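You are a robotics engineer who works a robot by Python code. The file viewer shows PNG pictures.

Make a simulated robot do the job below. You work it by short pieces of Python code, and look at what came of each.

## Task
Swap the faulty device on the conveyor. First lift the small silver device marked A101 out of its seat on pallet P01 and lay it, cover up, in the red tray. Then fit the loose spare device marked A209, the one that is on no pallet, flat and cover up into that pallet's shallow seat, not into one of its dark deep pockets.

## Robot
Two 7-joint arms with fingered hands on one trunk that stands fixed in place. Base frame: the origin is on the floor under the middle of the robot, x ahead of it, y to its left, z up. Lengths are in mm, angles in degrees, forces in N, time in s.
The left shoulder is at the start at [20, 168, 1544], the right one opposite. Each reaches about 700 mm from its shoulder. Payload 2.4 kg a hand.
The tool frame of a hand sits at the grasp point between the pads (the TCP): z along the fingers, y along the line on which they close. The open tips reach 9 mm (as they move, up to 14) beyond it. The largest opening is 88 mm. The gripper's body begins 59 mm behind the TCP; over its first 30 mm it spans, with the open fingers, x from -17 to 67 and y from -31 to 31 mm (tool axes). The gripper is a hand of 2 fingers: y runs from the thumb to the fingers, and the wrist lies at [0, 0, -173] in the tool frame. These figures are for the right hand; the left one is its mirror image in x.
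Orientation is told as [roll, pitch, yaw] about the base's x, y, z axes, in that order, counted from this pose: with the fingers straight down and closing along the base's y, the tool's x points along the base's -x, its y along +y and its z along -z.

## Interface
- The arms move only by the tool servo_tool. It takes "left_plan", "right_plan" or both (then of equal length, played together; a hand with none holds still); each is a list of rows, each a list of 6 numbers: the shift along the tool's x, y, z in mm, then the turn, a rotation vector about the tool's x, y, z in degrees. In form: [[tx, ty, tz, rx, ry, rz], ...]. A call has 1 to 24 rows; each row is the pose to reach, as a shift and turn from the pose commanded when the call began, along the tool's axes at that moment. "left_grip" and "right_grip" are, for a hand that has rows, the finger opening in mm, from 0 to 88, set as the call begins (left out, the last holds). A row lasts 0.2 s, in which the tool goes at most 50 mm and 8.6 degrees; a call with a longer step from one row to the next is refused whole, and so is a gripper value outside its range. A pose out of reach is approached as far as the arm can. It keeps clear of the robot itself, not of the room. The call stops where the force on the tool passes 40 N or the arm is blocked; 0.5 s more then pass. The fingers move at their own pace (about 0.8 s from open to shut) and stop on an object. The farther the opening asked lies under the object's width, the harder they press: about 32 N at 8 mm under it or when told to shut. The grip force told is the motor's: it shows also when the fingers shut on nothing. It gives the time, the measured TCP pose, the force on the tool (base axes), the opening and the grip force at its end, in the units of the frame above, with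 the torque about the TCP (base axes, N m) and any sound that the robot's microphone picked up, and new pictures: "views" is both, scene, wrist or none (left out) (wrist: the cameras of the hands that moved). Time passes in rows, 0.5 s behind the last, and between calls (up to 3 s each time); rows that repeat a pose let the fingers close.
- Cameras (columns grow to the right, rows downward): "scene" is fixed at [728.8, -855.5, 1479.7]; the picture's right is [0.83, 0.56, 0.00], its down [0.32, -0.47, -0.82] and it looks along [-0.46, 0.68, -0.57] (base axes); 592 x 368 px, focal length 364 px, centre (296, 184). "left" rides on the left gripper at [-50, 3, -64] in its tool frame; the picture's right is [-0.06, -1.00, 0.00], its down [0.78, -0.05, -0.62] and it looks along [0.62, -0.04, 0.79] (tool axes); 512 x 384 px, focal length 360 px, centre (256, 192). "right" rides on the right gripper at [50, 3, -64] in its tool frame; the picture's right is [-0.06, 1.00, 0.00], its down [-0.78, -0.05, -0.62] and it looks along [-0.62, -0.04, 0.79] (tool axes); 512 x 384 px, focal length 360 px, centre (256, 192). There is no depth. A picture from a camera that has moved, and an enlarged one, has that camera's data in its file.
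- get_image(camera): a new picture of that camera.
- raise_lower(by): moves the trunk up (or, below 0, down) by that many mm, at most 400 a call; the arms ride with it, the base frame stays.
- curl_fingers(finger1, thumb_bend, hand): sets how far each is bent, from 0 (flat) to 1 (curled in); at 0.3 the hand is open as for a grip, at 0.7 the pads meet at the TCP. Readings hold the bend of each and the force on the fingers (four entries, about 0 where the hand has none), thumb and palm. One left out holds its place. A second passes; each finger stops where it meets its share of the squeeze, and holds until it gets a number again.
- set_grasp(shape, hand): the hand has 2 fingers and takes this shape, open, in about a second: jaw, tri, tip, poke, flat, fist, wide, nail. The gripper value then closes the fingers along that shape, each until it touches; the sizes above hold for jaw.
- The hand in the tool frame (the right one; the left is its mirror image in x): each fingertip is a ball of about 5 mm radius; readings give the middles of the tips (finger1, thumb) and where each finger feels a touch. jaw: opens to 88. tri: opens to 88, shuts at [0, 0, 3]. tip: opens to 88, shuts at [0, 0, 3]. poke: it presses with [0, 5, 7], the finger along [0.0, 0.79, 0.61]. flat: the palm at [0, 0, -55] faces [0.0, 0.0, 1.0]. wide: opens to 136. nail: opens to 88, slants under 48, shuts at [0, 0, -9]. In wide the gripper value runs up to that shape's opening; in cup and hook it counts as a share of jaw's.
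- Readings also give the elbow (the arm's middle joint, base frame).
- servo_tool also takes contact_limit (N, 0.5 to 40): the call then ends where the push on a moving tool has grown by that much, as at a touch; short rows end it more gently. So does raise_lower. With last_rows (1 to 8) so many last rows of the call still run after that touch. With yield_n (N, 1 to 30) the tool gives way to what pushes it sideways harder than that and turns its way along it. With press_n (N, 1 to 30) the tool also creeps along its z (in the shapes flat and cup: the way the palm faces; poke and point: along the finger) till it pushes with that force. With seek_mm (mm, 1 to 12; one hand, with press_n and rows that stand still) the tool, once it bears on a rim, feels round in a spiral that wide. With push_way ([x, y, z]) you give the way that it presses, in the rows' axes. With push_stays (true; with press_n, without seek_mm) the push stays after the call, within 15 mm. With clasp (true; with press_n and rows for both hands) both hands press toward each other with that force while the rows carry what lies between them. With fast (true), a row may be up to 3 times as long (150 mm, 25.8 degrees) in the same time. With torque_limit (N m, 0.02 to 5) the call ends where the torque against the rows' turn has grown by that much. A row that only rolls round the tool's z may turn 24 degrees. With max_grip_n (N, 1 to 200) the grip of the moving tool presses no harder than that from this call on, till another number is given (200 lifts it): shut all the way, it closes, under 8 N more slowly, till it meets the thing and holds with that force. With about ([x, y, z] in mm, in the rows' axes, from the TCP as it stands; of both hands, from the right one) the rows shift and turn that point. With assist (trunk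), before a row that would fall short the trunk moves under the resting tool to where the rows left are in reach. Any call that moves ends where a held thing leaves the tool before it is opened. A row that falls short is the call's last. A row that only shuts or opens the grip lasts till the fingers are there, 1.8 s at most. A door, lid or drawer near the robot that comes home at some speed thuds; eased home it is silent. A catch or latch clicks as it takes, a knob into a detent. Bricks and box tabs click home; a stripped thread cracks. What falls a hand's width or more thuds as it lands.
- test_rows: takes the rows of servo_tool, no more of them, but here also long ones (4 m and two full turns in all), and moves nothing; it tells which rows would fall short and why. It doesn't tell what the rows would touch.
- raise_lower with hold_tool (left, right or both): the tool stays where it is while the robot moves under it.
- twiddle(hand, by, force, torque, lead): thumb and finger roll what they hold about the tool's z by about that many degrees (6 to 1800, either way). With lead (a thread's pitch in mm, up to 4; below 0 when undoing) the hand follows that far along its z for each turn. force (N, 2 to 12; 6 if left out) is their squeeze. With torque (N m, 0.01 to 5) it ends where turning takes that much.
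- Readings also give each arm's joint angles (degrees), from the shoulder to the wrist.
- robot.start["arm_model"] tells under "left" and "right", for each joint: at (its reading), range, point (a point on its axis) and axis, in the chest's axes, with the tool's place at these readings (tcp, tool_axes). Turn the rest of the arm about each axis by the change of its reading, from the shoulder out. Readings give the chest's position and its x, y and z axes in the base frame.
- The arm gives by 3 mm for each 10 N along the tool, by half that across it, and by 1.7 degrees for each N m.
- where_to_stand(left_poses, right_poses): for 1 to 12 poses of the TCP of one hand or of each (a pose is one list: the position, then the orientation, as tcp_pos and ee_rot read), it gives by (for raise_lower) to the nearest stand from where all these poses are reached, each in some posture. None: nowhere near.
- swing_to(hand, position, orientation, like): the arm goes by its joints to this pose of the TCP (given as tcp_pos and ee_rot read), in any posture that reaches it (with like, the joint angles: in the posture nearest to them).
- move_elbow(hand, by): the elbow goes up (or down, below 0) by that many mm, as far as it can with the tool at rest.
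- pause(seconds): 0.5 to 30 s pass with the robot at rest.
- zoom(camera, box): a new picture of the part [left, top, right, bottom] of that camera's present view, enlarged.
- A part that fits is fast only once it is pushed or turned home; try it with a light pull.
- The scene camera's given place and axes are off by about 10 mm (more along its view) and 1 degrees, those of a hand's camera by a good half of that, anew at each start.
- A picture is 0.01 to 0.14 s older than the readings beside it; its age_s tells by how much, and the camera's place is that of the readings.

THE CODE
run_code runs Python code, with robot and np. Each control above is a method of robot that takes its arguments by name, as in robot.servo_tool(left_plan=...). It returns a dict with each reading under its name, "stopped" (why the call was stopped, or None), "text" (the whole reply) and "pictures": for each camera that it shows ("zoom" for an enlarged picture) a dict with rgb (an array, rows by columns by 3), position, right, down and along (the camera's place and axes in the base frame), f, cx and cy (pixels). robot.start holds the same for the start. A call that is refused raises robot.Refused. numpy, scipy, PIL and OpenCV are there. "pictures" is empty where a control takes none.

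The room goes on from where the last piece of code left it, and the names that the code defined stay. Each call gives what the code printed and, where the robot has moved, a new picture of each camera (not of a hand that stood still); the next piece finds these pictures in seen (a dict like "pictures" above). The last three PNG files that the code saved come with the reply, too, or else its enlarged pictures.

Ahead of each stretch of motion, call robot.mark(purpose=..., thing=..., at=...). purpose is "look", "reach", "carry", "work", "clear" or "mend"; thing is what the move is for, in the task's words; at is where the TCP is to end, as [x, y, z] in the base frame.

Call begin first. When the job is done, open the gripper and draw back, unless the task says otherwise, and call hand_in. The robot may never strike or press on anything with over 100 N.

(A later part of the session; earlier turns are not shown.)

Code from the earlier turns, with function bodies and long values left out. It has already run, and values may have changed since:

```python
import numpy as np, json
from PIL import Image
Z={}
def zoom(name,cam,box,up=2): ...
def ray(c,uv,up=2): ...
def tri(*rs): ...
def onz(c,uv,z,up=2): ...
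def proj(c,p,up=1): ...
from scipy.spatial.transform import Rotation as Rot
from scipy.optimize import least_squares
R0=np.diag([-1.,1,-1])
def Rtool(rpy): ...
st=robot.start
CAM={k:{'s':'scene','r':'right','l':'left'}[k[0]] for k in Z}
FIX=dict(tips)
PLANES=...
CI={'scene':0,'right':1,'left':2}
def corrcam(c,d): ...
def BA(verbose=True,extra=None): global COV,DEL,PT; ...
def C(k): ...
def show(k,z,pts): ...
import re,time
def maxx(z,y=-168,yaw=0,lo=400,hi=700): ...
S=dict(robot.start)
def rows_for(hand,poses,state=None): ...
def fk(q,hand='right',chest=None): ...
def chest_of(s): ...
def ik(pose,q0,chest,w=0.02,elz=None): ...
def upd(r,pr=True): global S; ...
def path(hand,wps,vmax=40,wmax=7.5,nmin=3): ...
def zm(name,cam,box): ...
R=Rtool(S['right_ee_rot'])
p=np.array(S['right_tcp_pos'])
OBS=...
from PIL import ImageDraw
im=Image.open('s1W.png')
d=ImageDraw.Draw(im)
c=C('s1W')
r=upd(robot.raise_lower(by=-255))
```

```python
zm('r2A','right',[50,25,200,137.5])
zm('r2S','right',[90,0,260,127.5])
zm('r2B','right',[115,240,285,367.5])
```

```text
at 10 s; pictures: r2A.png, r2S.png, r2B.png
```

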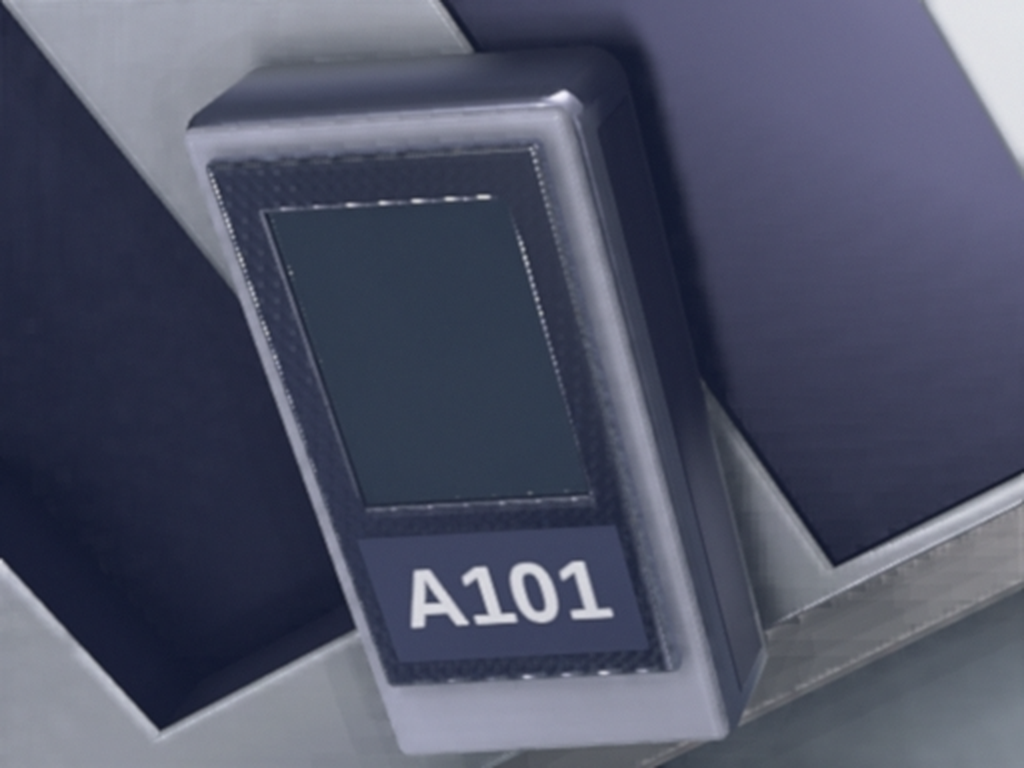

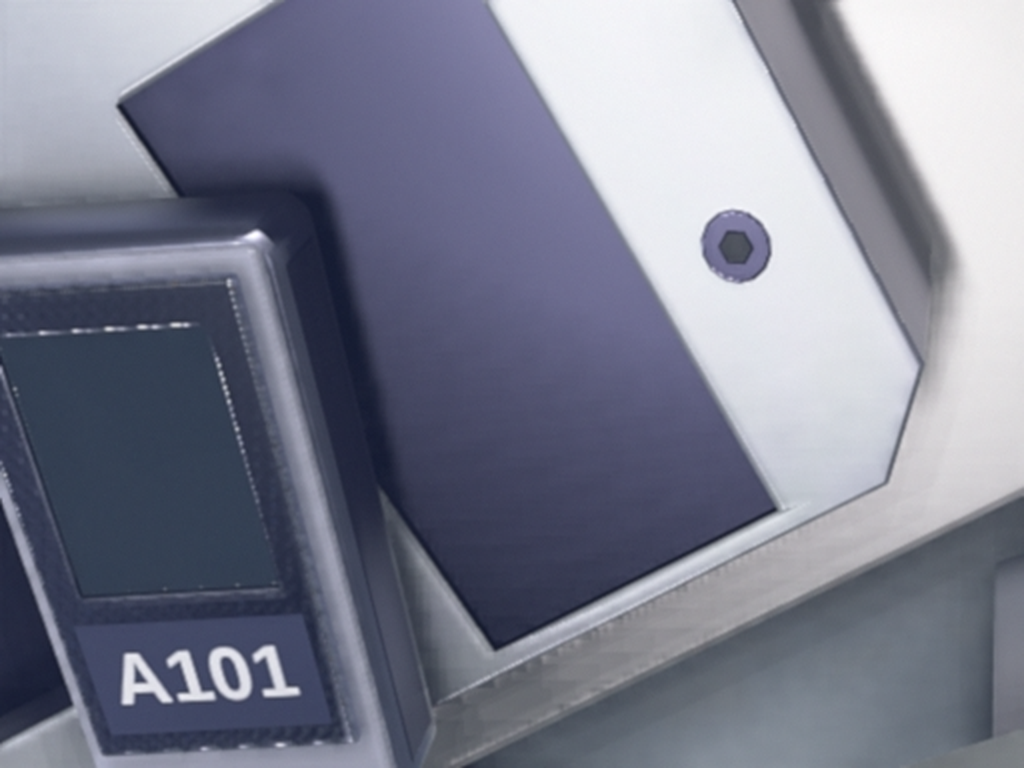

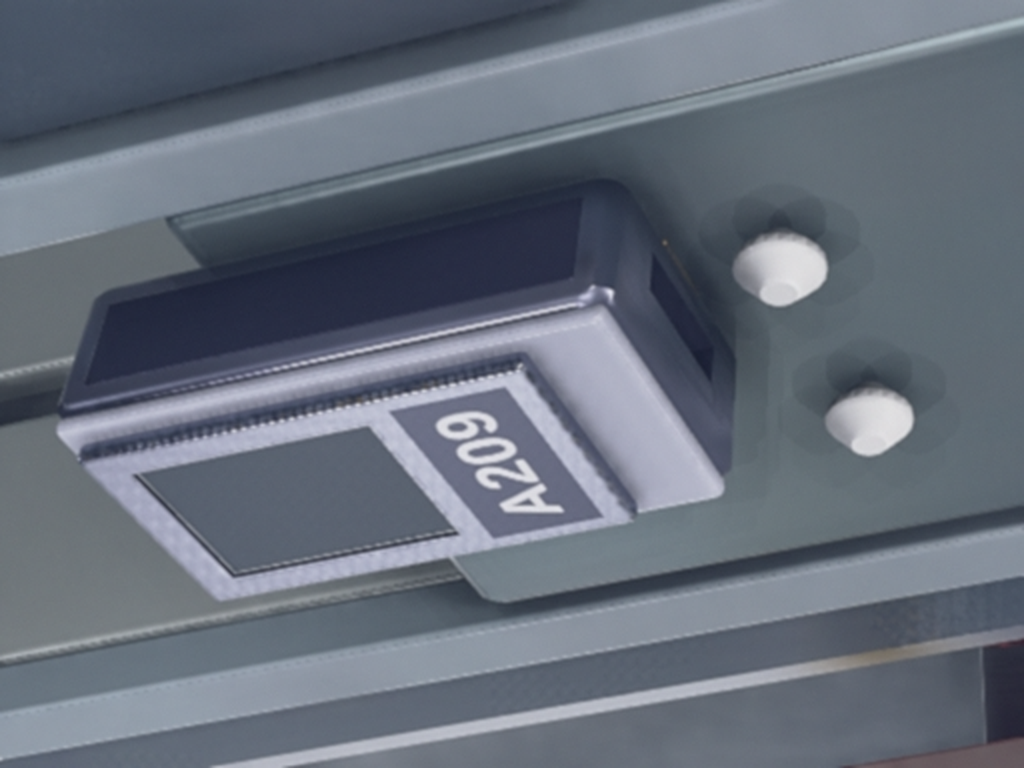

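```python
OBS+=[('r2A','A_s1',(594,499),4),('r2A','A_s2',(364,510),4),('r2A','A_s3',(263,211),4),('r2A','A_s4',(510,197),4),('r2A','dp2',(159,735),3),
('r2S','seat2',(117,105),3),('r2S','seat3',(497,653),3),('r2S','seat4',(780,510),3),('r2S','scr3',(736,246),2),('sA','seat4',(338,78),3),('r1A','seat3',(909,144),3),
('r2B','B_s1',(460,535),4),('r2B','B_s2',(369,425),4),('r2B','B_s3',(133,475),4),('r2B','B_s4',(234,578),4),('r2B','btn1',(868,445),3),('r2B','btn2',(779,293),3),('sA','scr3',(201,179),2)]
PLANES[0]+=['seat3','seat4']
def view_of(k):
    m=re.match(r'r(\d+)',k)
    return (int(m.group(1)) if m else 0) if CAM[k]=='right' else None
def BA2(verbose=True,only=None):
    global DEL,PT,VD
    names=sorted({o[1] for o in OBS if o[1] not in FIX})
    views=sorted({view_of(o[0]) for o in OBS}-{None});nv=len(views)
    P0=[PT[n] if n in PT else tri(*[ray(C(o[0]),o[2]) for o in OBS if o[1]==n])[0] for n in names]
    x0=np.r_[DEL.ravel(),np.zeros(6*nv),np.ravel(P0)];n0=18+6*nv
    def res(x):
        D=x[:18].reshape(3,6);V=dict(zip(views,x[18:n0].reshape(-1,6)));P=dict(zip(names,x[n0:].reshape(-1,3)));P.update(FIX)
        cc={k:corrcam(Z[k],D[CI[CAM[k]]]+V.get(view_of(k),0)) for k in {o[0] for o in OBS}}
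        r=[(proj(cc[i],P[n],2)-np.array(uv))/s for i,n,uv,s in OBS]
        r.append(D[0]/np.array([.8,.8,.8,8,8,14]));r.append(D[1]/np.array([.45,.45,.45,3.5,3.5,5]));r.append(D[2]/np.array([.45,.45,.45,3.5,3.5,5]))
        r.append((x[18:n0].reshape(-1,6)/np.array([.1,.1,.1,.4,.4,.4])).ravel())
        for pl in PLANES:
            z=np.array([P[n][2] for n in pl]);r.append((z-z.mean())/0.3)
        return np.concatenate(r)
    s=least_squares(res,x0,loss='soft_l1',f_scale=2)
    DEL=s.x[:18].reshape(3,6);PT=dict(zip(names,s.x[n0:].reshape(-1,3)));VD=dict(zip(views,s.x[18:n0].reshape(-1,6)))
    sd=np.sqrt(np.diag(np.linalg.inv(s.jac.T@s.jac)))
    if verbose:
        print('cost',s.cost,len(s.fun));print(np.array2string(DEL,precision=2));print(np.array2string(sd[6:12],precision=2));print({k:np.round(v,2).tolist() for k,v in VD.items()})
        for i,n in enumerate(names):
            if only is None or re.match(only,n):print(n,PT[n],sd[n0+3*i:n0+3+3*i])
        for j,o in enumerate(OBS):
            e=s.fun[2*j:2*j+2]
            if np.abs(e).max()>2:print('big',o,e)
VD={}
def C(k): return corrcam(Z[k],DEL[CI[CAM[k]]]+VD.get(view_of(k),0))
BA2(only='A_|B_|seat|btn|plate|y2|tr')
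def rect(P):
    P=np.array(P);c=P.mean(0);a=(P[0]+P[1]-P[2]-P[3])/2;b=(P[1]+P[2]-P[0]-P[3])/2
    return c,np.linalg.norm(a),np.linalg.norm(b),np.degrees(np.arctan2(a[1],a[0])),np.degrees(np.arctan2(b[1],b[0]))
for nm,ks in {'A':['A_s1','A_s2','A_s3','A_s4'],'B':['B_s1','B_s2','B_s3','B_s4'],'seat':['seat4','seat3','seat2','seat1']}.items(): print(nm,rect([PT[k] for k in ks]))
zp=PT['seat1'][2];zA=PT['A_s1'][2];zB=PT['B_s1'][2]
for dz in (2,3):
    print(rect(show('r2A',zA-dz,[(730,742),(400,756),(186,130),(580,100)])))
    print(rect(show('r2B',zB-dz,[(728,492),(608,298),(52,428),(207,588)])))
show('r2A',zp,[(252,70),(620,45),(768,655)]);show('r2B',PT['plate'][2],[(100,292),(615,175),(738,360)])
```

```text
cost 22.319983969751025 269
[[ -0.59  -1.56   0.44  -4.03 -12.46   4.63]
 [ -0.3    0.01  -0.59   0.69   1.66   0.34]
 [ -0.08  -0.19  -0.13   2.29  -0.73  -3.8 ]]
[0.13 0.13 0.13 0.96 0.81 0.8 ]
{0: [-0.04, -0.04, -0.03, -0.24, -0.02, 0.12], 1: [-0.0, -0.0, 0.02, 0.09, 0.1, -0.1], 2: [0.02, 0.04, -0.01, 0.15, -0.06, -0.01]}
A_s1 [ 427.8 -487.9  830.6] [0.9 0.8 1.4]
A_s2 [ 448.6 -494.1  831.3] [0.9 0.8 1.4]
A_s3 [ 441.  -520.8  831.5] [0.9 0.8 1.4]
A_s4 [ 420.5 -514.8  831.2] [0.9 0.8 1.4]
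B_s1 [ 432.6 -365.6  923.2] [0.7 0.7 1.1]
B_s2 [ 432.5 -386.8  922.9] [0.7 0.7 1.1]
B_s3 [ 460.  -386.9  923.1] [0.7 0.7 1.1]
B_s4 [ 460.  -365.7  923.3] [0.7 0.7 1.1]
btn1 [ 392.1 -348.5  910.3] [0.7 0.7 1.1]
btn2 [ 392.1 -378.   910.4] [0.7 0.7 1.1]
plate [ 453.4 -318.6  902.2] [1.  0.9 1.5]
seat1 [ 387.8 -538.4  810.9] [1.  0.9 1.5]
seat2 [ 426.  -533.2  811.1] [1.  0.9 1.5]
seat3 [ 417.3 -466.5  811. ] [0.9 0.9 1.5]
seat4 [ 378.4 -471.9  811.1] [0.9 0.9 1.5]
tr1 [ 583.1 -114.2  787.4] [1.9 2.6 3.3]
y2a [ 262.1 -403.4  901.9] [0.9 0.9 1.2]
y2b [ 293.  -402.9  901.9] [0.9 0.9 1.2]
y2c [ 261.7 -439.1  904.5] [1.6 1.7 3.1]
A (array([ 434.5, -504.4,  831.1]), np.float64(27.813314480017976), np.float64(21.575469172200968), np.float64(74.517296174306), np.float64(-16.378991987094356))
B (array([ 446.3, -376.2,  923.1]), np.float64(27.422492901956684), np.float64(21.204277963212725), np.float64(179.95467101429014), np.float64(-90.32306246617462))
seat (array([ 402.4, -502.5,  811. ]), np.float64(67.17049177039593), np.float64(38.887236350587), np.float64(97.77435942765152), np.float64(7.8237399558958165))
r2A 828.5639156285275 [[429.3, -459.4], [462.1, -469.0], [444.8, -528.4], [411.1, -519.5]]
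(array([ 436.9, -494.1,  828.6]), np.float64(62.34107628416322), np.float64(34.514963724996164), np.float64(73.4603503304052), np.float64(-15.479849159945768))
r2B 921.1517039673577 [[403.7, -360.9], [402.7, -396.2], [465.6, -394.6], [465.9, -361.9]]
(array([ 434.5, -378.4,  921.2]), np.float64(62.51934455282342), np.float64(34.012682968606796), np.float64(-179.73111221680062), np.float64(-91.10677742187855))
r2A 827.5639156285275 [[429.8, -459.0], [462.8, -468.6], [445.4, -528.3], [411.5, -519.3]]
(array([ 437.4, -493.8,  827.6]), np.float64(62.62154910261553), np.float64(34.67024672188572), np.float64(73.46035033040522), np.float64(-15.47984915994566))
r2B 920.1517039673577 [[404.4, -359.4], [403.4, -395.0], [466.7, -393.4], [467.0, -360.4]]
(array([ 435.4, -377.1,  920.2]), np.float64(63.00143600975711), np.float64(34.27495737349449), np.float64(-179.73111221680057), np.float64(-91.10677742187865))
r2A 810.8951628563973 [[445.4, -528.9], [412.1, -519.7], [428.7, -460.0]]
r2B 902.1807858629174 [[467.2, -392.3], [405.4, -392.2], [404.7, -357.5]]
at 10 s; pictures: none, as the robot has not moved
```

```python
robot.mark(purpose='reach',thing='device A101',at=[340,-510,986])
r=upd(robot.raise_lower(by=-245,hold_tool='right'))
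print(r['chest axes'],r['left_joint angles'],r['left_ee_rot'],r['left_ft_force'])
W=[[405,-505,945,0,0,74],[434,-500,885,0,0,74],[437,-494,828,0,0,74]]
print(robot.test_rows(right_plan=rows_for('right',W))['text'])
```

```text
stopped: None
   clock 14.8
   right_tcp_pos [339.6, -509.3, 985.1]
   right_ee_rot [0.3, -0.1, 74.1]
   right_ft_force [-0.2, 0.5, 0.4]
   right_moment [0.0, 0.02, 0.04]
   right_gripper_width 88.0
   right_grip_force 0.1
   right_fingertips [[-0.3, 49.3, 3.7], [-0.1, -50.7, 3.4]]
   right_finger forces [0.0, 0.0, 0.0, 0.1, 0.1, 0.1]
   right_joint angles [99.8, 80.3, -65.2, 69.1, -99.8, 115.5, 2.6]
   right_elbow [122.9, -431.7, 1056.5]
   left_tcp_pos [203.8, 188.1, 739.4]
   left_elbow [112.7, 412.7, 944.7]
   chest position [35.5, -0.8, 1044.1]
[[0.9911, 0.0001, -0.1332], [0.0, 1.0, 0.0007], [0.1332, -0.0007, 0.9911]] [32.4, 69.8, -60.1, 143.7, -121.5, 88.9, -20.9] [-0.1, 6.9, 0.0] [0.4, -0.1, -0.1]
every row is in reach
right fingertips at the last pose, as now bent (base frame): [[391.0, -482.0, 824.0], [486.0, -509.0, 826.0]]
at 15 s; pictures: scene, left
```

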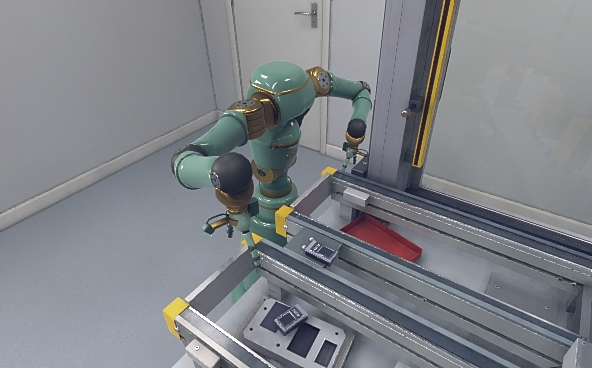

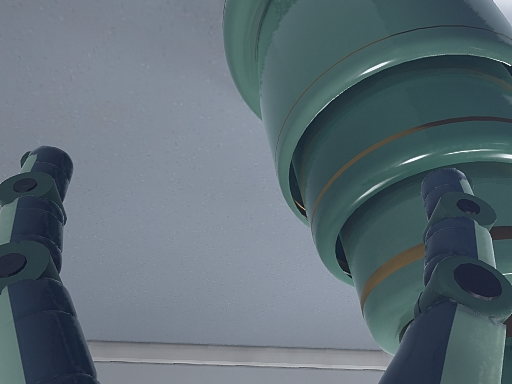

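```python
def go(wps,grip=None,vmax=40,wmax=7.5,nmin=3,check=True,pr=True,**kw):
    P=path('right',wps,vmax,wmax,nmin);rows=rows_for('right',P)
    if check:
        t=robot.test_rows(right_plan=rows)['text']
        if not t.startswith('every row'): print('NOT MOVED',len(rows),t);return None
    a=dict(right_plan=rows,**kw)
    if grip is not None:a['right_grip']=grip
    return upd(robot.servo_tool(**a),pr)
robot.mark(purpose='reach',thing='device A101',at=[437,-494,827])
r=go([[410,-503,940,0,0,74],[437,-494,862,0,0,73.8]],grip=56,vmax=28)
zm('r3F','right',[0,0,512,384])
zm('s3H','scene',[220,220,380,368])
```

```text
stopped: None
   clock 16.6
   right_tcp_pos [439.2, -493.4, 859.6]
   right_ee_rot [-0.4, 0.1, 73.8]
   right_ft_force [0.2, -0.3, -1.1]
   right_moment [0.0, -0.01, -0.01]
   right_gripper_width 57.0
   right_grip_force 0.0
   right_fingertips [[-0.4, 33.4, 3.8], [0.2, -34.0, 3.2]]
   right_finger forces [0.1, 0.0, 0.0, 0.1, 0.1, 0.1]
   right_joint angles [86.0, 60.6, -67.9, 44.4, -102.6, 93.8, -1.6]
   right_elbow [207.3, -391.7, 1021.2]
   left_tcp_pos [203.8, 188.2, 739.3]
   left_elbow [112.7, 412.7, 944.7]
   chest position [36.0, -0.6, 1044.1]
at 17 s; pictures: scene, right, r3F.png, s3H.png
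```

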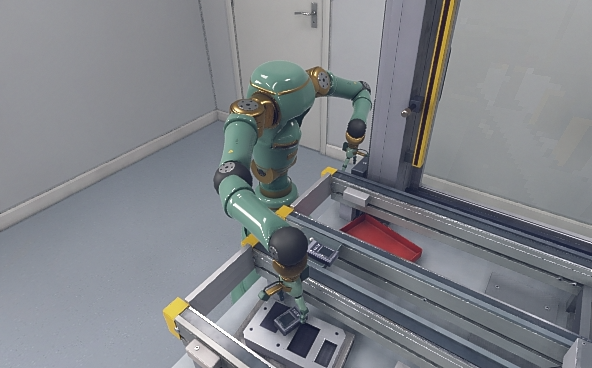

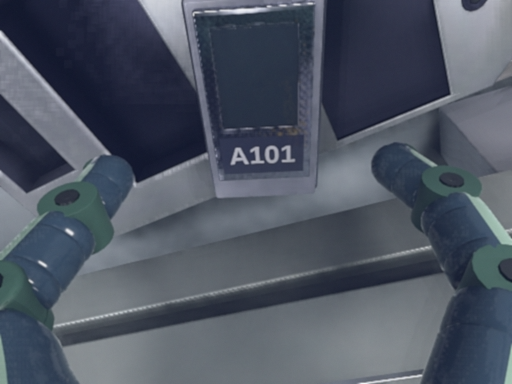

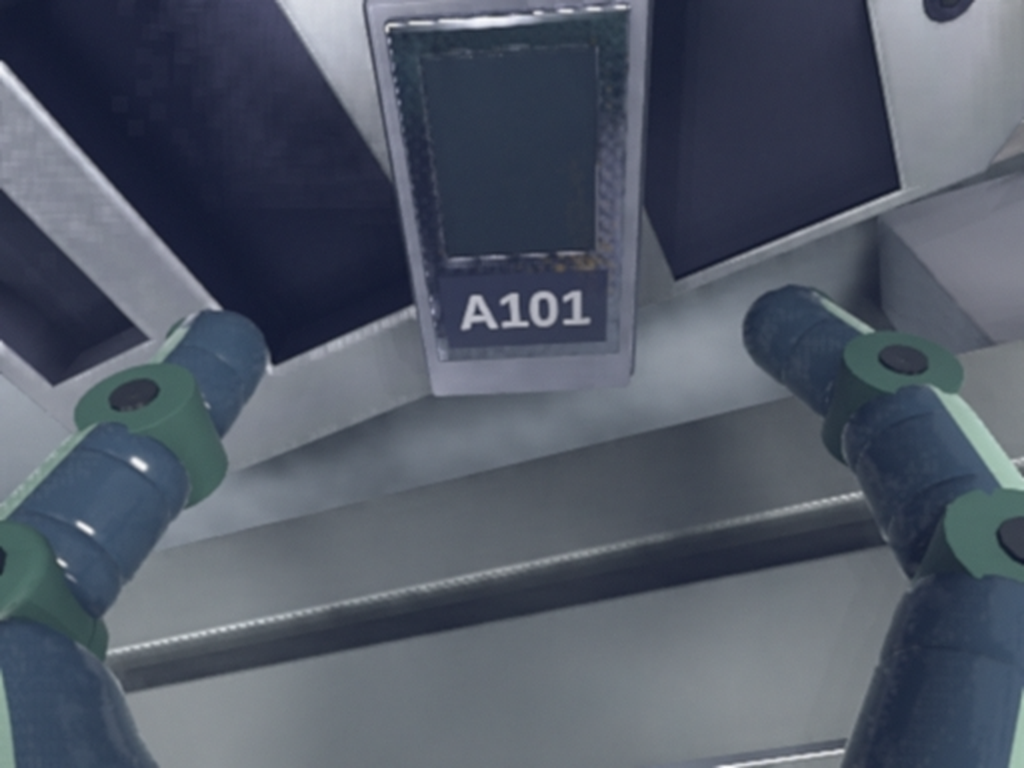

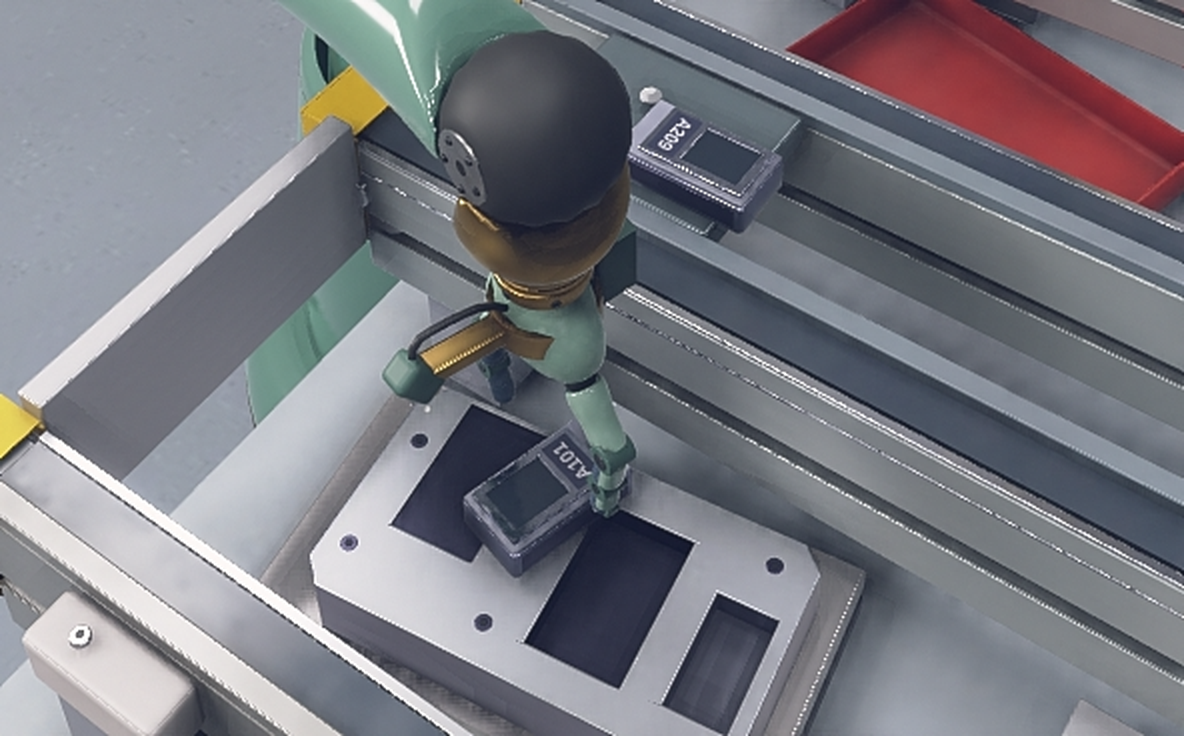

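```python
g=robot.get_image(camera='right');print(g['text'][:600]);print([k for k in g])
print(Z['r3F']['position'],Z['r3F']['along'],Z['r3F']['right'])
# mount in tool frame from start picture
def tool_from_cam(c):
    B=np.array([c['right'],c['down'],c['along']],float).T
    R=B@MB.T;U,_,Vt=np.linalg.svd(R);R=U@Vt
    p=np.array(c['position'])-R@MP
    return p,Rot.from_matrix(R@R0.T).as_euler('xyz',degrees=True)
c0=robot.start['pictures']['right'];Rs=Rtool(st['right_ee_rot'])
MB=Rs.T@np.array([c0['right'],c0['down'],c0['along']],float).T;MP=Rs.T@(np.array(c0['position'])-np.array(st['right_tcp_pos']))
print(MP,np.round(MB,3).tolist())
for k in ('r1A','r2A','r3F'):print(k,tool_from_cam(Z[k]))
for n in ('A_s1','A_s2','A_s3','A_s4','seat3','seat4','dp2','scr3'):print(n,proj(C('r3F'),PT[n],2))
OBS+=[('r3F','A_s1',(596,251),3),('r3F','A_s2',(445,258),3),('r3F','A_s3',(421,55),3),('r3F','A_s4',(599,44),3),('r3F','seat3',(675,281),2),('r3F','seat4',(902,190),2),('r3F','dp2',(272,368),3),('r3F','sm2',(53,388),3),('r3F','sm1',(150,340),3)]
BA2(only='A_|B_|seat')
for nm,ks in {'A':['A_s1','A_s2','A_s3','A_s4'],'B':['B_s1','B_s2','B_s3','B_s4'],'seat':['seat4','seat3','seat2','seat1']}.items(): print(nm,rect([PT[k] for k in ks]))
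```

```text
taken
['stopped', 'text', 'taken', 'pictures']
[ 422.7 -540.   923.7] [ 0.2  0.6 -0.8] [-0.9  0.3 -0. ]
[ 50.8   4.6 -62.9] [[-0.065, -0.784, -0.618], [0.998, -0.051, -0.04], [-0.0, -0.619, 0.785]]
r1A (array([ 342.1, -509.1, 1240.9]), array([-0.1, -0.4, 74.3]))
r2A (array([ 341.7, -508.9,  987.1]), array([ 0.4,  0.1, 74.3]))
r3F (array([ 441.6, -492.7,  860.7]), array([-0.4,  0.1, 73.8]))
A_s1 [602.4 247.9]
A_s2 [452.2 256.3]
A_s3 [425.8  51.9]
A_s4 [603.7  41.5]
seat3 [680.6 280.6]
seat4 [910.1 186.3]
dp2 [276.3 366.9]
scr3 [958.7 -12. ]
cost 24.48624583468866 293
[[ -0.63  -1.55   0.4   -3.87 -12.86   4.03]
 [ -0.32  -0.    -0.63   0.83   1.43   0.35]
 [ -0.07  -0.22  -0.15   2.3   -0.72  -3.8 ]]
[0.11 0.11 0.12 0.9  0.74 0.79]
{0: [-0.04, -0.02, -0.02, -0.23, 0.01, 0.11], 1: [-0.01, -0.02, 0.01, 0.05, 0.15, -0.13], 2: [0.02, -0.0, -0.02, -0.03, -0.04, 0.11], 3: [0.02, 0.05, -0.01, 0.22, -0.1, -0.08]}
A_s1 [ 428.2 -487.9  830.2] [0.8 0.8 1.1]
A_s2 [ 449.1 -494.1  830.9] [0.8 0.8 1.1]
A_s3 [ 441.4 -520.8  831.2] [0.9 0.8 1.1]
A_s4 [ 420.8 -514.8  830.9] [0.9 0.8 1.1]
B_s1 [ 432.9 -365.5  922.9] [0.7 0.7 0.9]
B_s2 [ 432.8 -386.7  922.7] [0.7 0.7 0.9]
B_s3 [ 460.3 -386.7  922.9] [0.7 0.7 0.9]
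B_s4 [ 460.3 -365.5  923. ] [0.7 0.7 0.9]
seat1 [ 388.2 -538.4  810.5] [0.9 0.8 1.1]
seat2 [ 426.5 -533.2  810.7] [0.9 0.8 1.1]
seat3 [ 417.7 -466.6  810.6] [0.8 0.8 1.1]
seat4 [ 378.9 -471.8  810.6] [0.8 0.8 1.1]
A (array([ 434.9, -504.4,  830.8]), np.float64(27.866020739595008), np.float64(21.634723805871808), np.float64(74.33271847284195), np.float64(-16.34161787817364))
B (array([ 446.6, -376.1,  922.9]), np.float64(27.451265081667888), np.float64(21.220479832681864), np.float64(179.98482990927687), np.float64(-90.29717023355902))
seat (array([ 402.8, -502.5,  810.6]), np.float64(67.25613756971244), np.float64(38.849379865981696), np.float64(97.72478672518864), np.float64(7.745420240734771))
at 17 s; pictures: none, as the robot has not moved
```

```python
MP=np.array([50,3,-64.])
robot.mark(purpose='reach',thing='device A101',at=[437.3,-494,823.5])
r=go([[437.3,-494.3,823.5,0,0,74]],vmax=10,contact_limit=8)
if r and not r['stopped']:
    r=upd(robot.servo_tool(right_plan=[[0]*6],right_grip=0,max_grip_n=16))
    zm('r4F','right',[0,0,512,384]); zm('s4H','scene',[245,270,345,350])
```

```text
stopped: None
   clock 18.3
   right_tcp_pos [436.0, -495.0, 826.4]
   right_ee_rot [0.2, -0.2, 73.7]
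   right_ft_force [0.7, -0.2, -0.4]
   right_moment [-0.02, -0.01, 0.0]
   right_gripper_width 57.0
   right_grip_force 0.1
   right_fingertips [[-0.4, 33.4, 3.8], [0.2, -34.0, 3.2]]
   right_finger forces [0.1, 0.1, 0.0, 0.0, 0.1, 0.0]
   right_joint angles [81.4, 59.9, -67.9, 42.4, -101.1, 89.5, -2.7]
   right_elbow [204.6, -388.6, 1008.2]
   left_tcp_pos [203.9, 188.2, 739.2]
   left_elbow [112.7, 412.7, 944.7]
   chest position [36.0, -0.6, 1044.1]
stopped: None
   clock 20.4
   right_tcp_pos [436.0, -495.1, 826.4]
   right_ee_rot [0.2, -0.2, 73.7]
   right_ft_force [0.4, 0.2, 0.2]
   right_moment [-0.03, 0.02, -0.02]
   right_gripper_width 29.6
   right_grip_force 15.7
   right_fingertips [[0.5, 10.2, 3.1], [-0.1, -30.5, 3.6]]
   right_finger forces [11.7, 0.0, 0.0, 0.0, 11.6, 0.1]
   right_joint angles [81.4, 59.9, -67.9, 42.4, -101.1, 89.5, -2.7]
   right_elbow [204.6, -388.6, 1008.2]
   left_tcp_pos [203.9, 188.2, 739.2]
   left_elbow [112.7, 412.7, 944.7]
   chest position [36.6, -1.6, 1044.8]
at 20 s; pictures: scene, right, r4F.png, s4H.png
```

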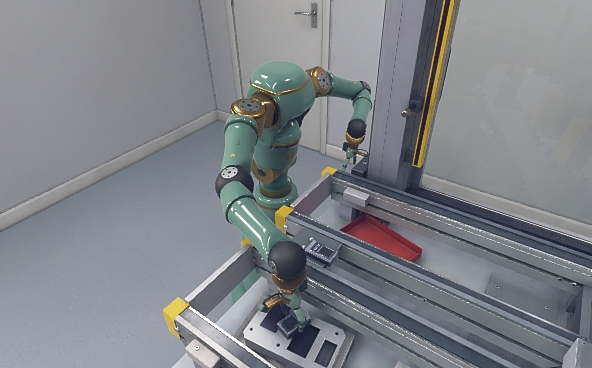

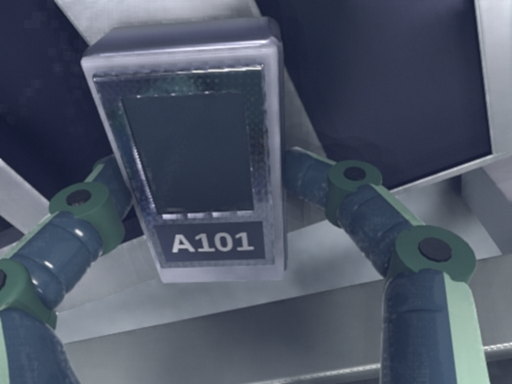

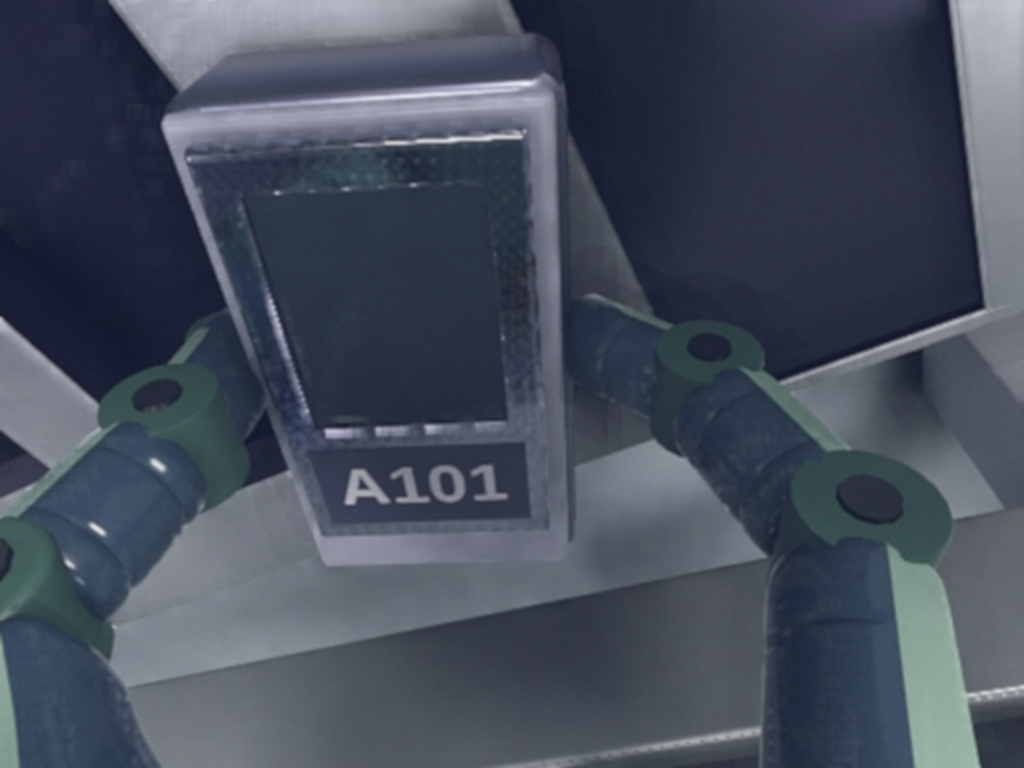

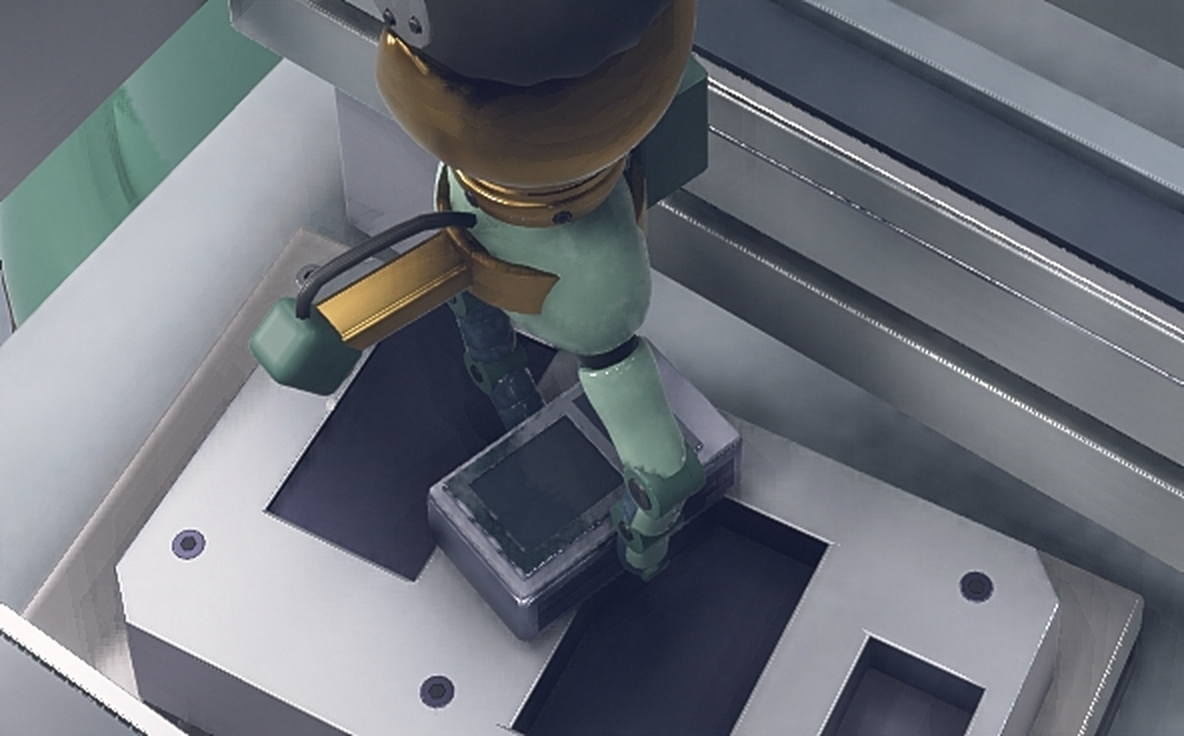

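```python
print(S['right_bend']);print(S['text'][-900:])
zr=PT['tr1'][2]
show('rT',zr,[(358,128),(748,204),(580,712),(214,655)]);show('sT',zr,[(558,392),(978,655),(364,515)])
for z in (762,766,770): show('rT',z,[(232,612),(562,662)]);show('sT',z,[(555,440),(935,685)]);show('r1Y',z,[(296,516),(522,503)])
show('rG',897,[(158,232),(178,760),(790,210),(680,760)])
CMD=np.array([435.6,-495.0,826.2,0,0,73.9])
def setcmd():
    global CMD
    CMD=np.r_[S['right_tcp_pos'],S['right_ee_rot']].astype(float)
def plan(wps,vmax=40,wmax=7.5,nmin=3):
    global S
    keep=dict(S);S={**S,'right_tcp_pos':list(CMD[:3]),'right_ee_rot':list(CMD[3:])}
    try:
        P=path('right',wps,vmax,wmax,nmin);rows=rows_for('right',P)
    finally: S=keep
    return P,rows
def go(wps,grip=None,vmax=40,wmax=7.5,nmin=3,check=True,pr=True,**kw):
    global CMD
    P,rows=plan(wps,vmax,wmax,nmin)
    if check:
        t=robot.test_rows(right_plan=rows)['text']
        if not t.startswith('every row'): print('NOT MOVED',len(rows),t);return None
    a=dict(right_plan=rows,**kw)
    if grip is not None:a['right_grip']=grip
    r=upd(robot.servo_tool(**a),pr)
    if r['stopped']: setcmd()
    else: CMD=P[-1].copy()
    print('rows',len(rows),'cmd',CMD)
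    return r
WT=[[435,-496,895,0,0,76],[428,-478,955,0,0,92],[435,-345,968,0,0,133],[462,-205,945,0,0,164],[470,-180,860,0,0,168]]
P,rows=plan(WT,vmax=36,wmax=7);print(len(rows));print(P);print(robot.test_rows(right_plan=rows)['text'])
```

```text
[0.65, 0.48]
[-0.1, 49.2, 3.4], [0.4, -50.7, 3.1]]
left_joint angles: [32.3, 69.8, -60.2, 143.8, -121.6, 88.9, -20.9]
left_elbow: [112.7, 412.7, 944.7]
right_tcp_pos: [436.0, -495.1, 826.4]
right_ee_rot: [0.2, -0.2, 73.7]
right_ft_force: [0.4, 0.2, 0.2]
right_mean force: [-0.15, 0.2, 0.04]
right_moment: [-0.03, 0.02, -0.02]
right_gripper_width: 29.6
right_grip_force: 15.7
right_shape: jaw
right_bend: [0.65, 0.48]
right_finger forces: [11.7, 0.0, 0.0, 0.0, 11.6, 0.1]
right_fingertips: [[0.5, 10.2, 3.1], [-0.1, -30.5, 3.6]]
right_touch: [[0.4, 7.8, 3.0], [0.3, -27.7, 2.9]]
right_joint angles: [81.4, 59.9, -67.9, 42.4, -101.1, 89.5, -2.7]
right_elbow: [204.6, -388.6, 1008.2]
right joints allow a turn about the tool's z of: [170.0, -170.0]
trunk travel left (down, up): [-272.0, 578.0]
chest position: [36.6, -1.6, 1044.8]
chest axes: [[0.991, 0.0001, -0.1337], [0.0, 1.0, 0.0006], [0.1337, -0.0006, 0.991]]
rT 787.0091469259708 [[348.9, -211.3], [379.5, -87.0], [584.4, -112.6], [549.4, -256.1]]
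sT 787.0091469259708 [[395.7, -65.4], [584.5, -112.8], [367.5, -171.7]]
rT 762 [[547.3, -247.6], [578.5, -114.9]]
sT 762 [[396.8, -65.4], [572.0, -109.9]]
r1Y 762 [[581.3, -115.0], [395.3, -68.6]]
rT 766 [[544.5, -247.8], [575.4, -116.2]]
sT 766 [[398.6, -69.7], [572.9, -114.0]]
r1Y 766 [[579.4, -118.3], [394.8, -72.2]]
rT 770 [[541.7, -248.1], [572.3, -117.4]]
sT 770 [[400.4, -74.0], [573.7, -118.1]]
r1Y 770 [[577.5, -121.5], [394.2, -75.8]]
rG 897 [[295.8, -280.1], [482.7, -278.7], [298.9, -106.8], [491.4, -99.7]]
21
[[ 435.6 -495.6  844.4    0.     0.    74. ]
 [ 435.4 -495.9  865.4    0.     0.    74.6]
 [ 435.1 -496.   887.8    0.     0.    75.6]
 [ 433.9 -494.7  911.6    0.     0.    78. ]
 [ 430.6 -488.4  937.6    0.     0.    84. ]
 [ 428.  -479.   954.4    0.     0.    91.3]
 [ 428.2 -466.8  958.5    0.     0.    97.8]
 [ 428.8 -449.1  961.9    0.     0.   104.5]
 [ 429.8 -426.8  964.6    0.     0.   111.4]
 [ 431.2 -401.3  966.5    0.     0.   118.4]
 [ 432.9 -374.1  967.6    0.     0.   125.5]
 [ 434.9 -346.9  968.     0.     0.   132.5]
 [ 438.6 -316.3  966.9    0.     0.   140.1]
 [ 444.8 -281.   963.6    0.     0.   148.2]
 [ 451.8 -247.4  958.4    0.     0.   155.5]
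 [ 458.  -220.7  951.9    0.     0.   161. ]
 [ 462.2 -204.3  944.5    0.     0.   164.1]
 [ 465.1 -194.   928.6    0.     0.   165.9]
 [ 467.3 -186.5  905.     0.     0.   167.1]
 [ 468.9 -182.   880.7    0.     0.   167.8]
 [ 470.  -180.   860.     0.     0.   168. ]]
every row is in reach
right fingertips at the last pose, as now bent (base frame): [[468.0, -191.0, 857.0], [477.0, -151.0, 857.0]]
at 20 s; pictures: scene
```

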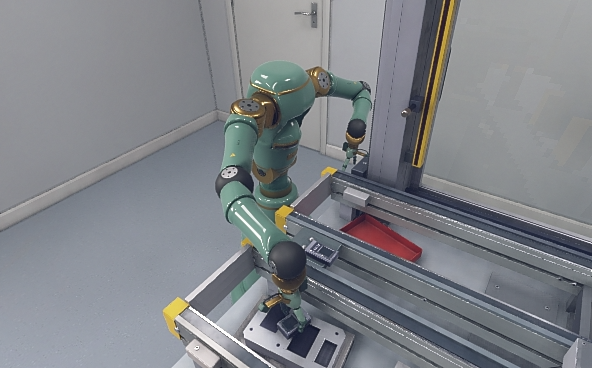

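```python
robot.mark(purpose='carry',thing='device A101 to the red tray',at=[470,-180,781])
r=go(WT,vmax=36,wmax=7)
zm('r5F','right',[0,0,512,384]); zm('s5H','scene',[270,130,450,280])
```

```text
stopped: None
   clock 25.8
   right_tcp_pos [469.9, -182.8, 859.5]
   right_ee_rot [0.0, -0.4, 168.2]
   right_ft_force [-0.3, 0.6, 0.1]
   right_moment [0.01, -0.02, 0.02]
   right_gripper_width 28.0
   right_grip_force 16.6
   right_fingertips [[-0.4, 11.3, 3.3], [-0.5, -30.3, 2.6]]
   right_finger forces [16.3, 0.2, 0.0, 0.1, 16.2, 0.0]
   right_joint angles [91.4, 43.3, -81.9, 87.2, -94.5, 93.7, -34.6]
   right_elbow [270.1, -332.7, 1022.7]
   left_tcp_pos [204.5, 188.6, 738.8]
   left_elbow [112.9, 416.3, 940.9]
   chest position [36.3, 0.8, 1042.3]
rows 21 cmd [ 470. -180.  860.    0.    0.  168.]
at 26 s; pictures: scene, right, r5F.png, s5H.png
```

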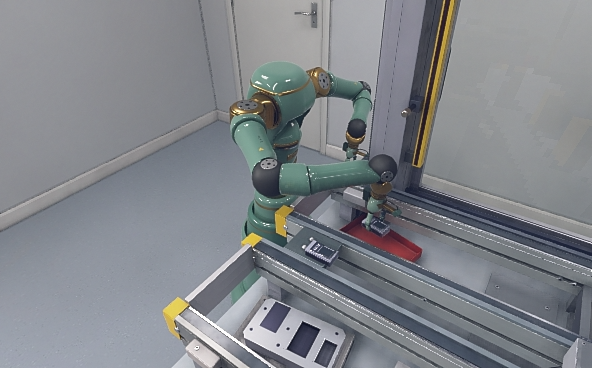

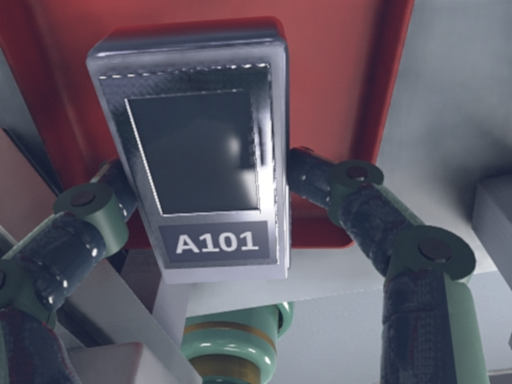

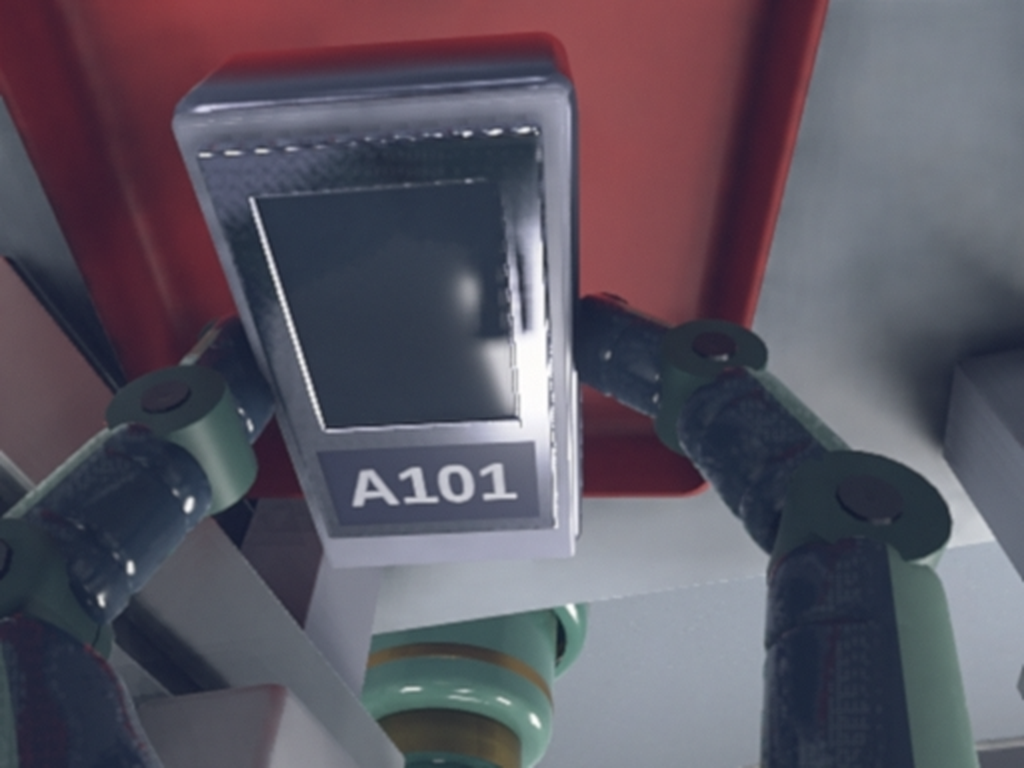

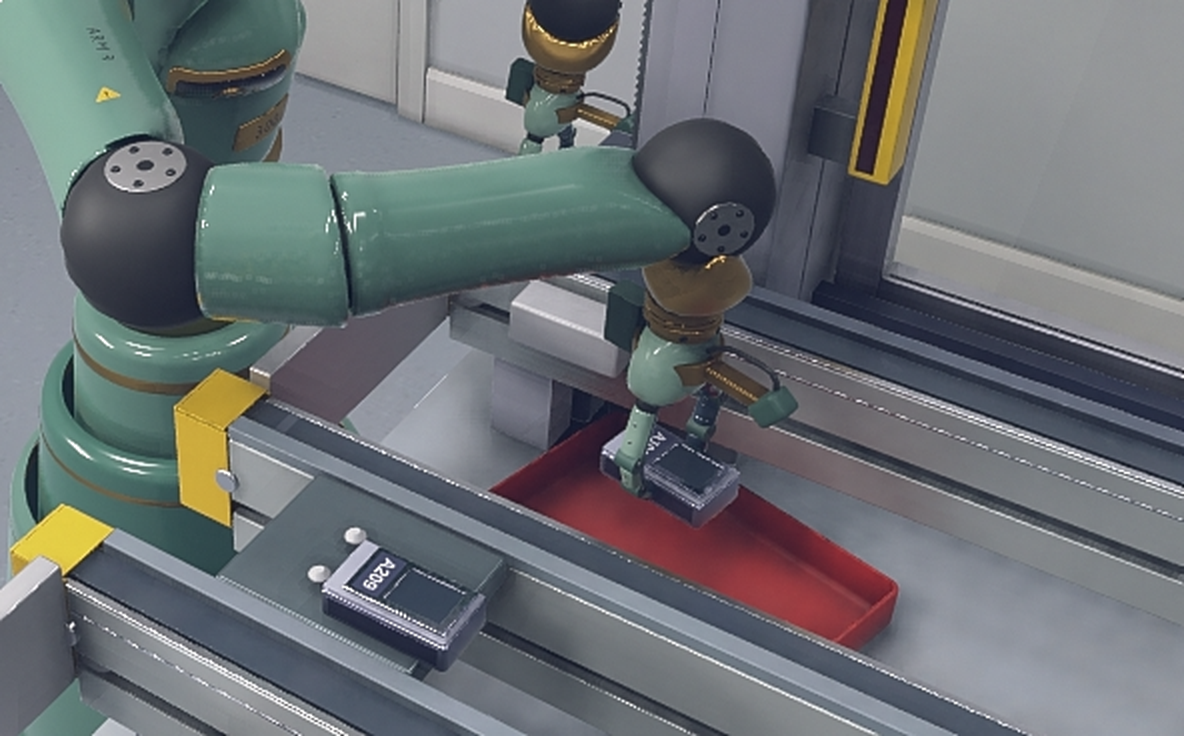

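```python
robot.mark(purpose='carry',thing='device A101 to the red tray',at=[470,-180,781])
r=go([[470,-180,798,0,0,168]],vmax=20)
if not r['stopped'] and r['right_elbow'][2]>965:
    r=go([[470,-180,772,0,0,168]],vmax=3,contact_limit=3)
    print(r['text'][:300])
    zm('r6F','right',[0,0,512,384]); zm('s6H','scene',[310,160,450,280])
```

```text
stopped: None
   clock 27.1
   right_tcp_pos [471.2, -181.4, 798.8]
   right_ee_rot [0.0, -0.4, 168.2]
   right_ft_force [-0.3, 0.9, -0.2]
   right_moment [-0.02, 0.02, 0.02]
   right_gripper_width 28.0
   right_grip_force 15.7
   right_fingertips [[-0.4, 11.3, 3.3], [-0.5, -30.3, 2.6]]
   right_finger forces [16.3, 0.0, 0.0, 0.0, 16.4, 0.0]
   right_joint angles [84.6, 42.4, -84.3, 85.3, -99.1, 86.2, -35.4]
   right_elbow [266.6, -329.9, 995.0]
   left_tcp_pos [204.5, 188.6, 738.8]
   left_elbow [112.9, 416.3, 940.9]
   chest position [36.3, 0.8, 1042.3]
rows 4 cmd [ 470. -180.  798.    0.    0.  168.]
stopped: stopped in row 10 (right hand): the force on the tool changed by as much as was asked; the commanded pose now lies on the row's line, as far along as the tool got
   clock 29.6
   right_tcp_pos [470.0, -181.8, 778.6]
   right_ee_rot [0.0, -0.4, 168.2]
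   right_ft_force [0.3, -0.4, -0.7]
   right_moment [-0.01, -0.01, 0.03]
   right_gripper_width 28.0
   right_grip_force 16.2
   right_fingertips [[-0.4, 11.3, 3.3], [-0.7, -28.4, 3.7]]
   right_finger forces [16.8, 0.1, 0.1, 0.0, 16.7, 0.0]
   right_joint angles [82.4, 41.8, -85.0, 83.6, -100.5, 83.8, -36.2]
   right_elbow [264.4, -326.1, 985.6]
   left_tcp_pos [204.6, 188.6, 738.8]
   left_elbow [112.9, 416.3, 940.9]
   chest position [36.3, 0.9, 1042.3]
rows 10 cmd [ 470.  -181.8  778.6    0.    -0.4  168.2]
clock: 29.6
left_tcp_pos: [204.6, 188.6, 738.8]
left_ee_rot: [-0.2, 6.9, 0.0]
left_ft_force: [-0.2, 0.6, -0.4]
left_moment: [0.01, 0.0, 0.03]
left_gripper_width: 87.8
left_grip_force: 0.0
left_shape: jaw
left_bend: [0.3, 0.3]
left_finger forces: [0.1, 0.1, 0.0, 0.0, 0.1, 0.1]
left_fingertips: [[-0.1
at 30 s; pictures: scene, right, r6F.png, s6H.png
```

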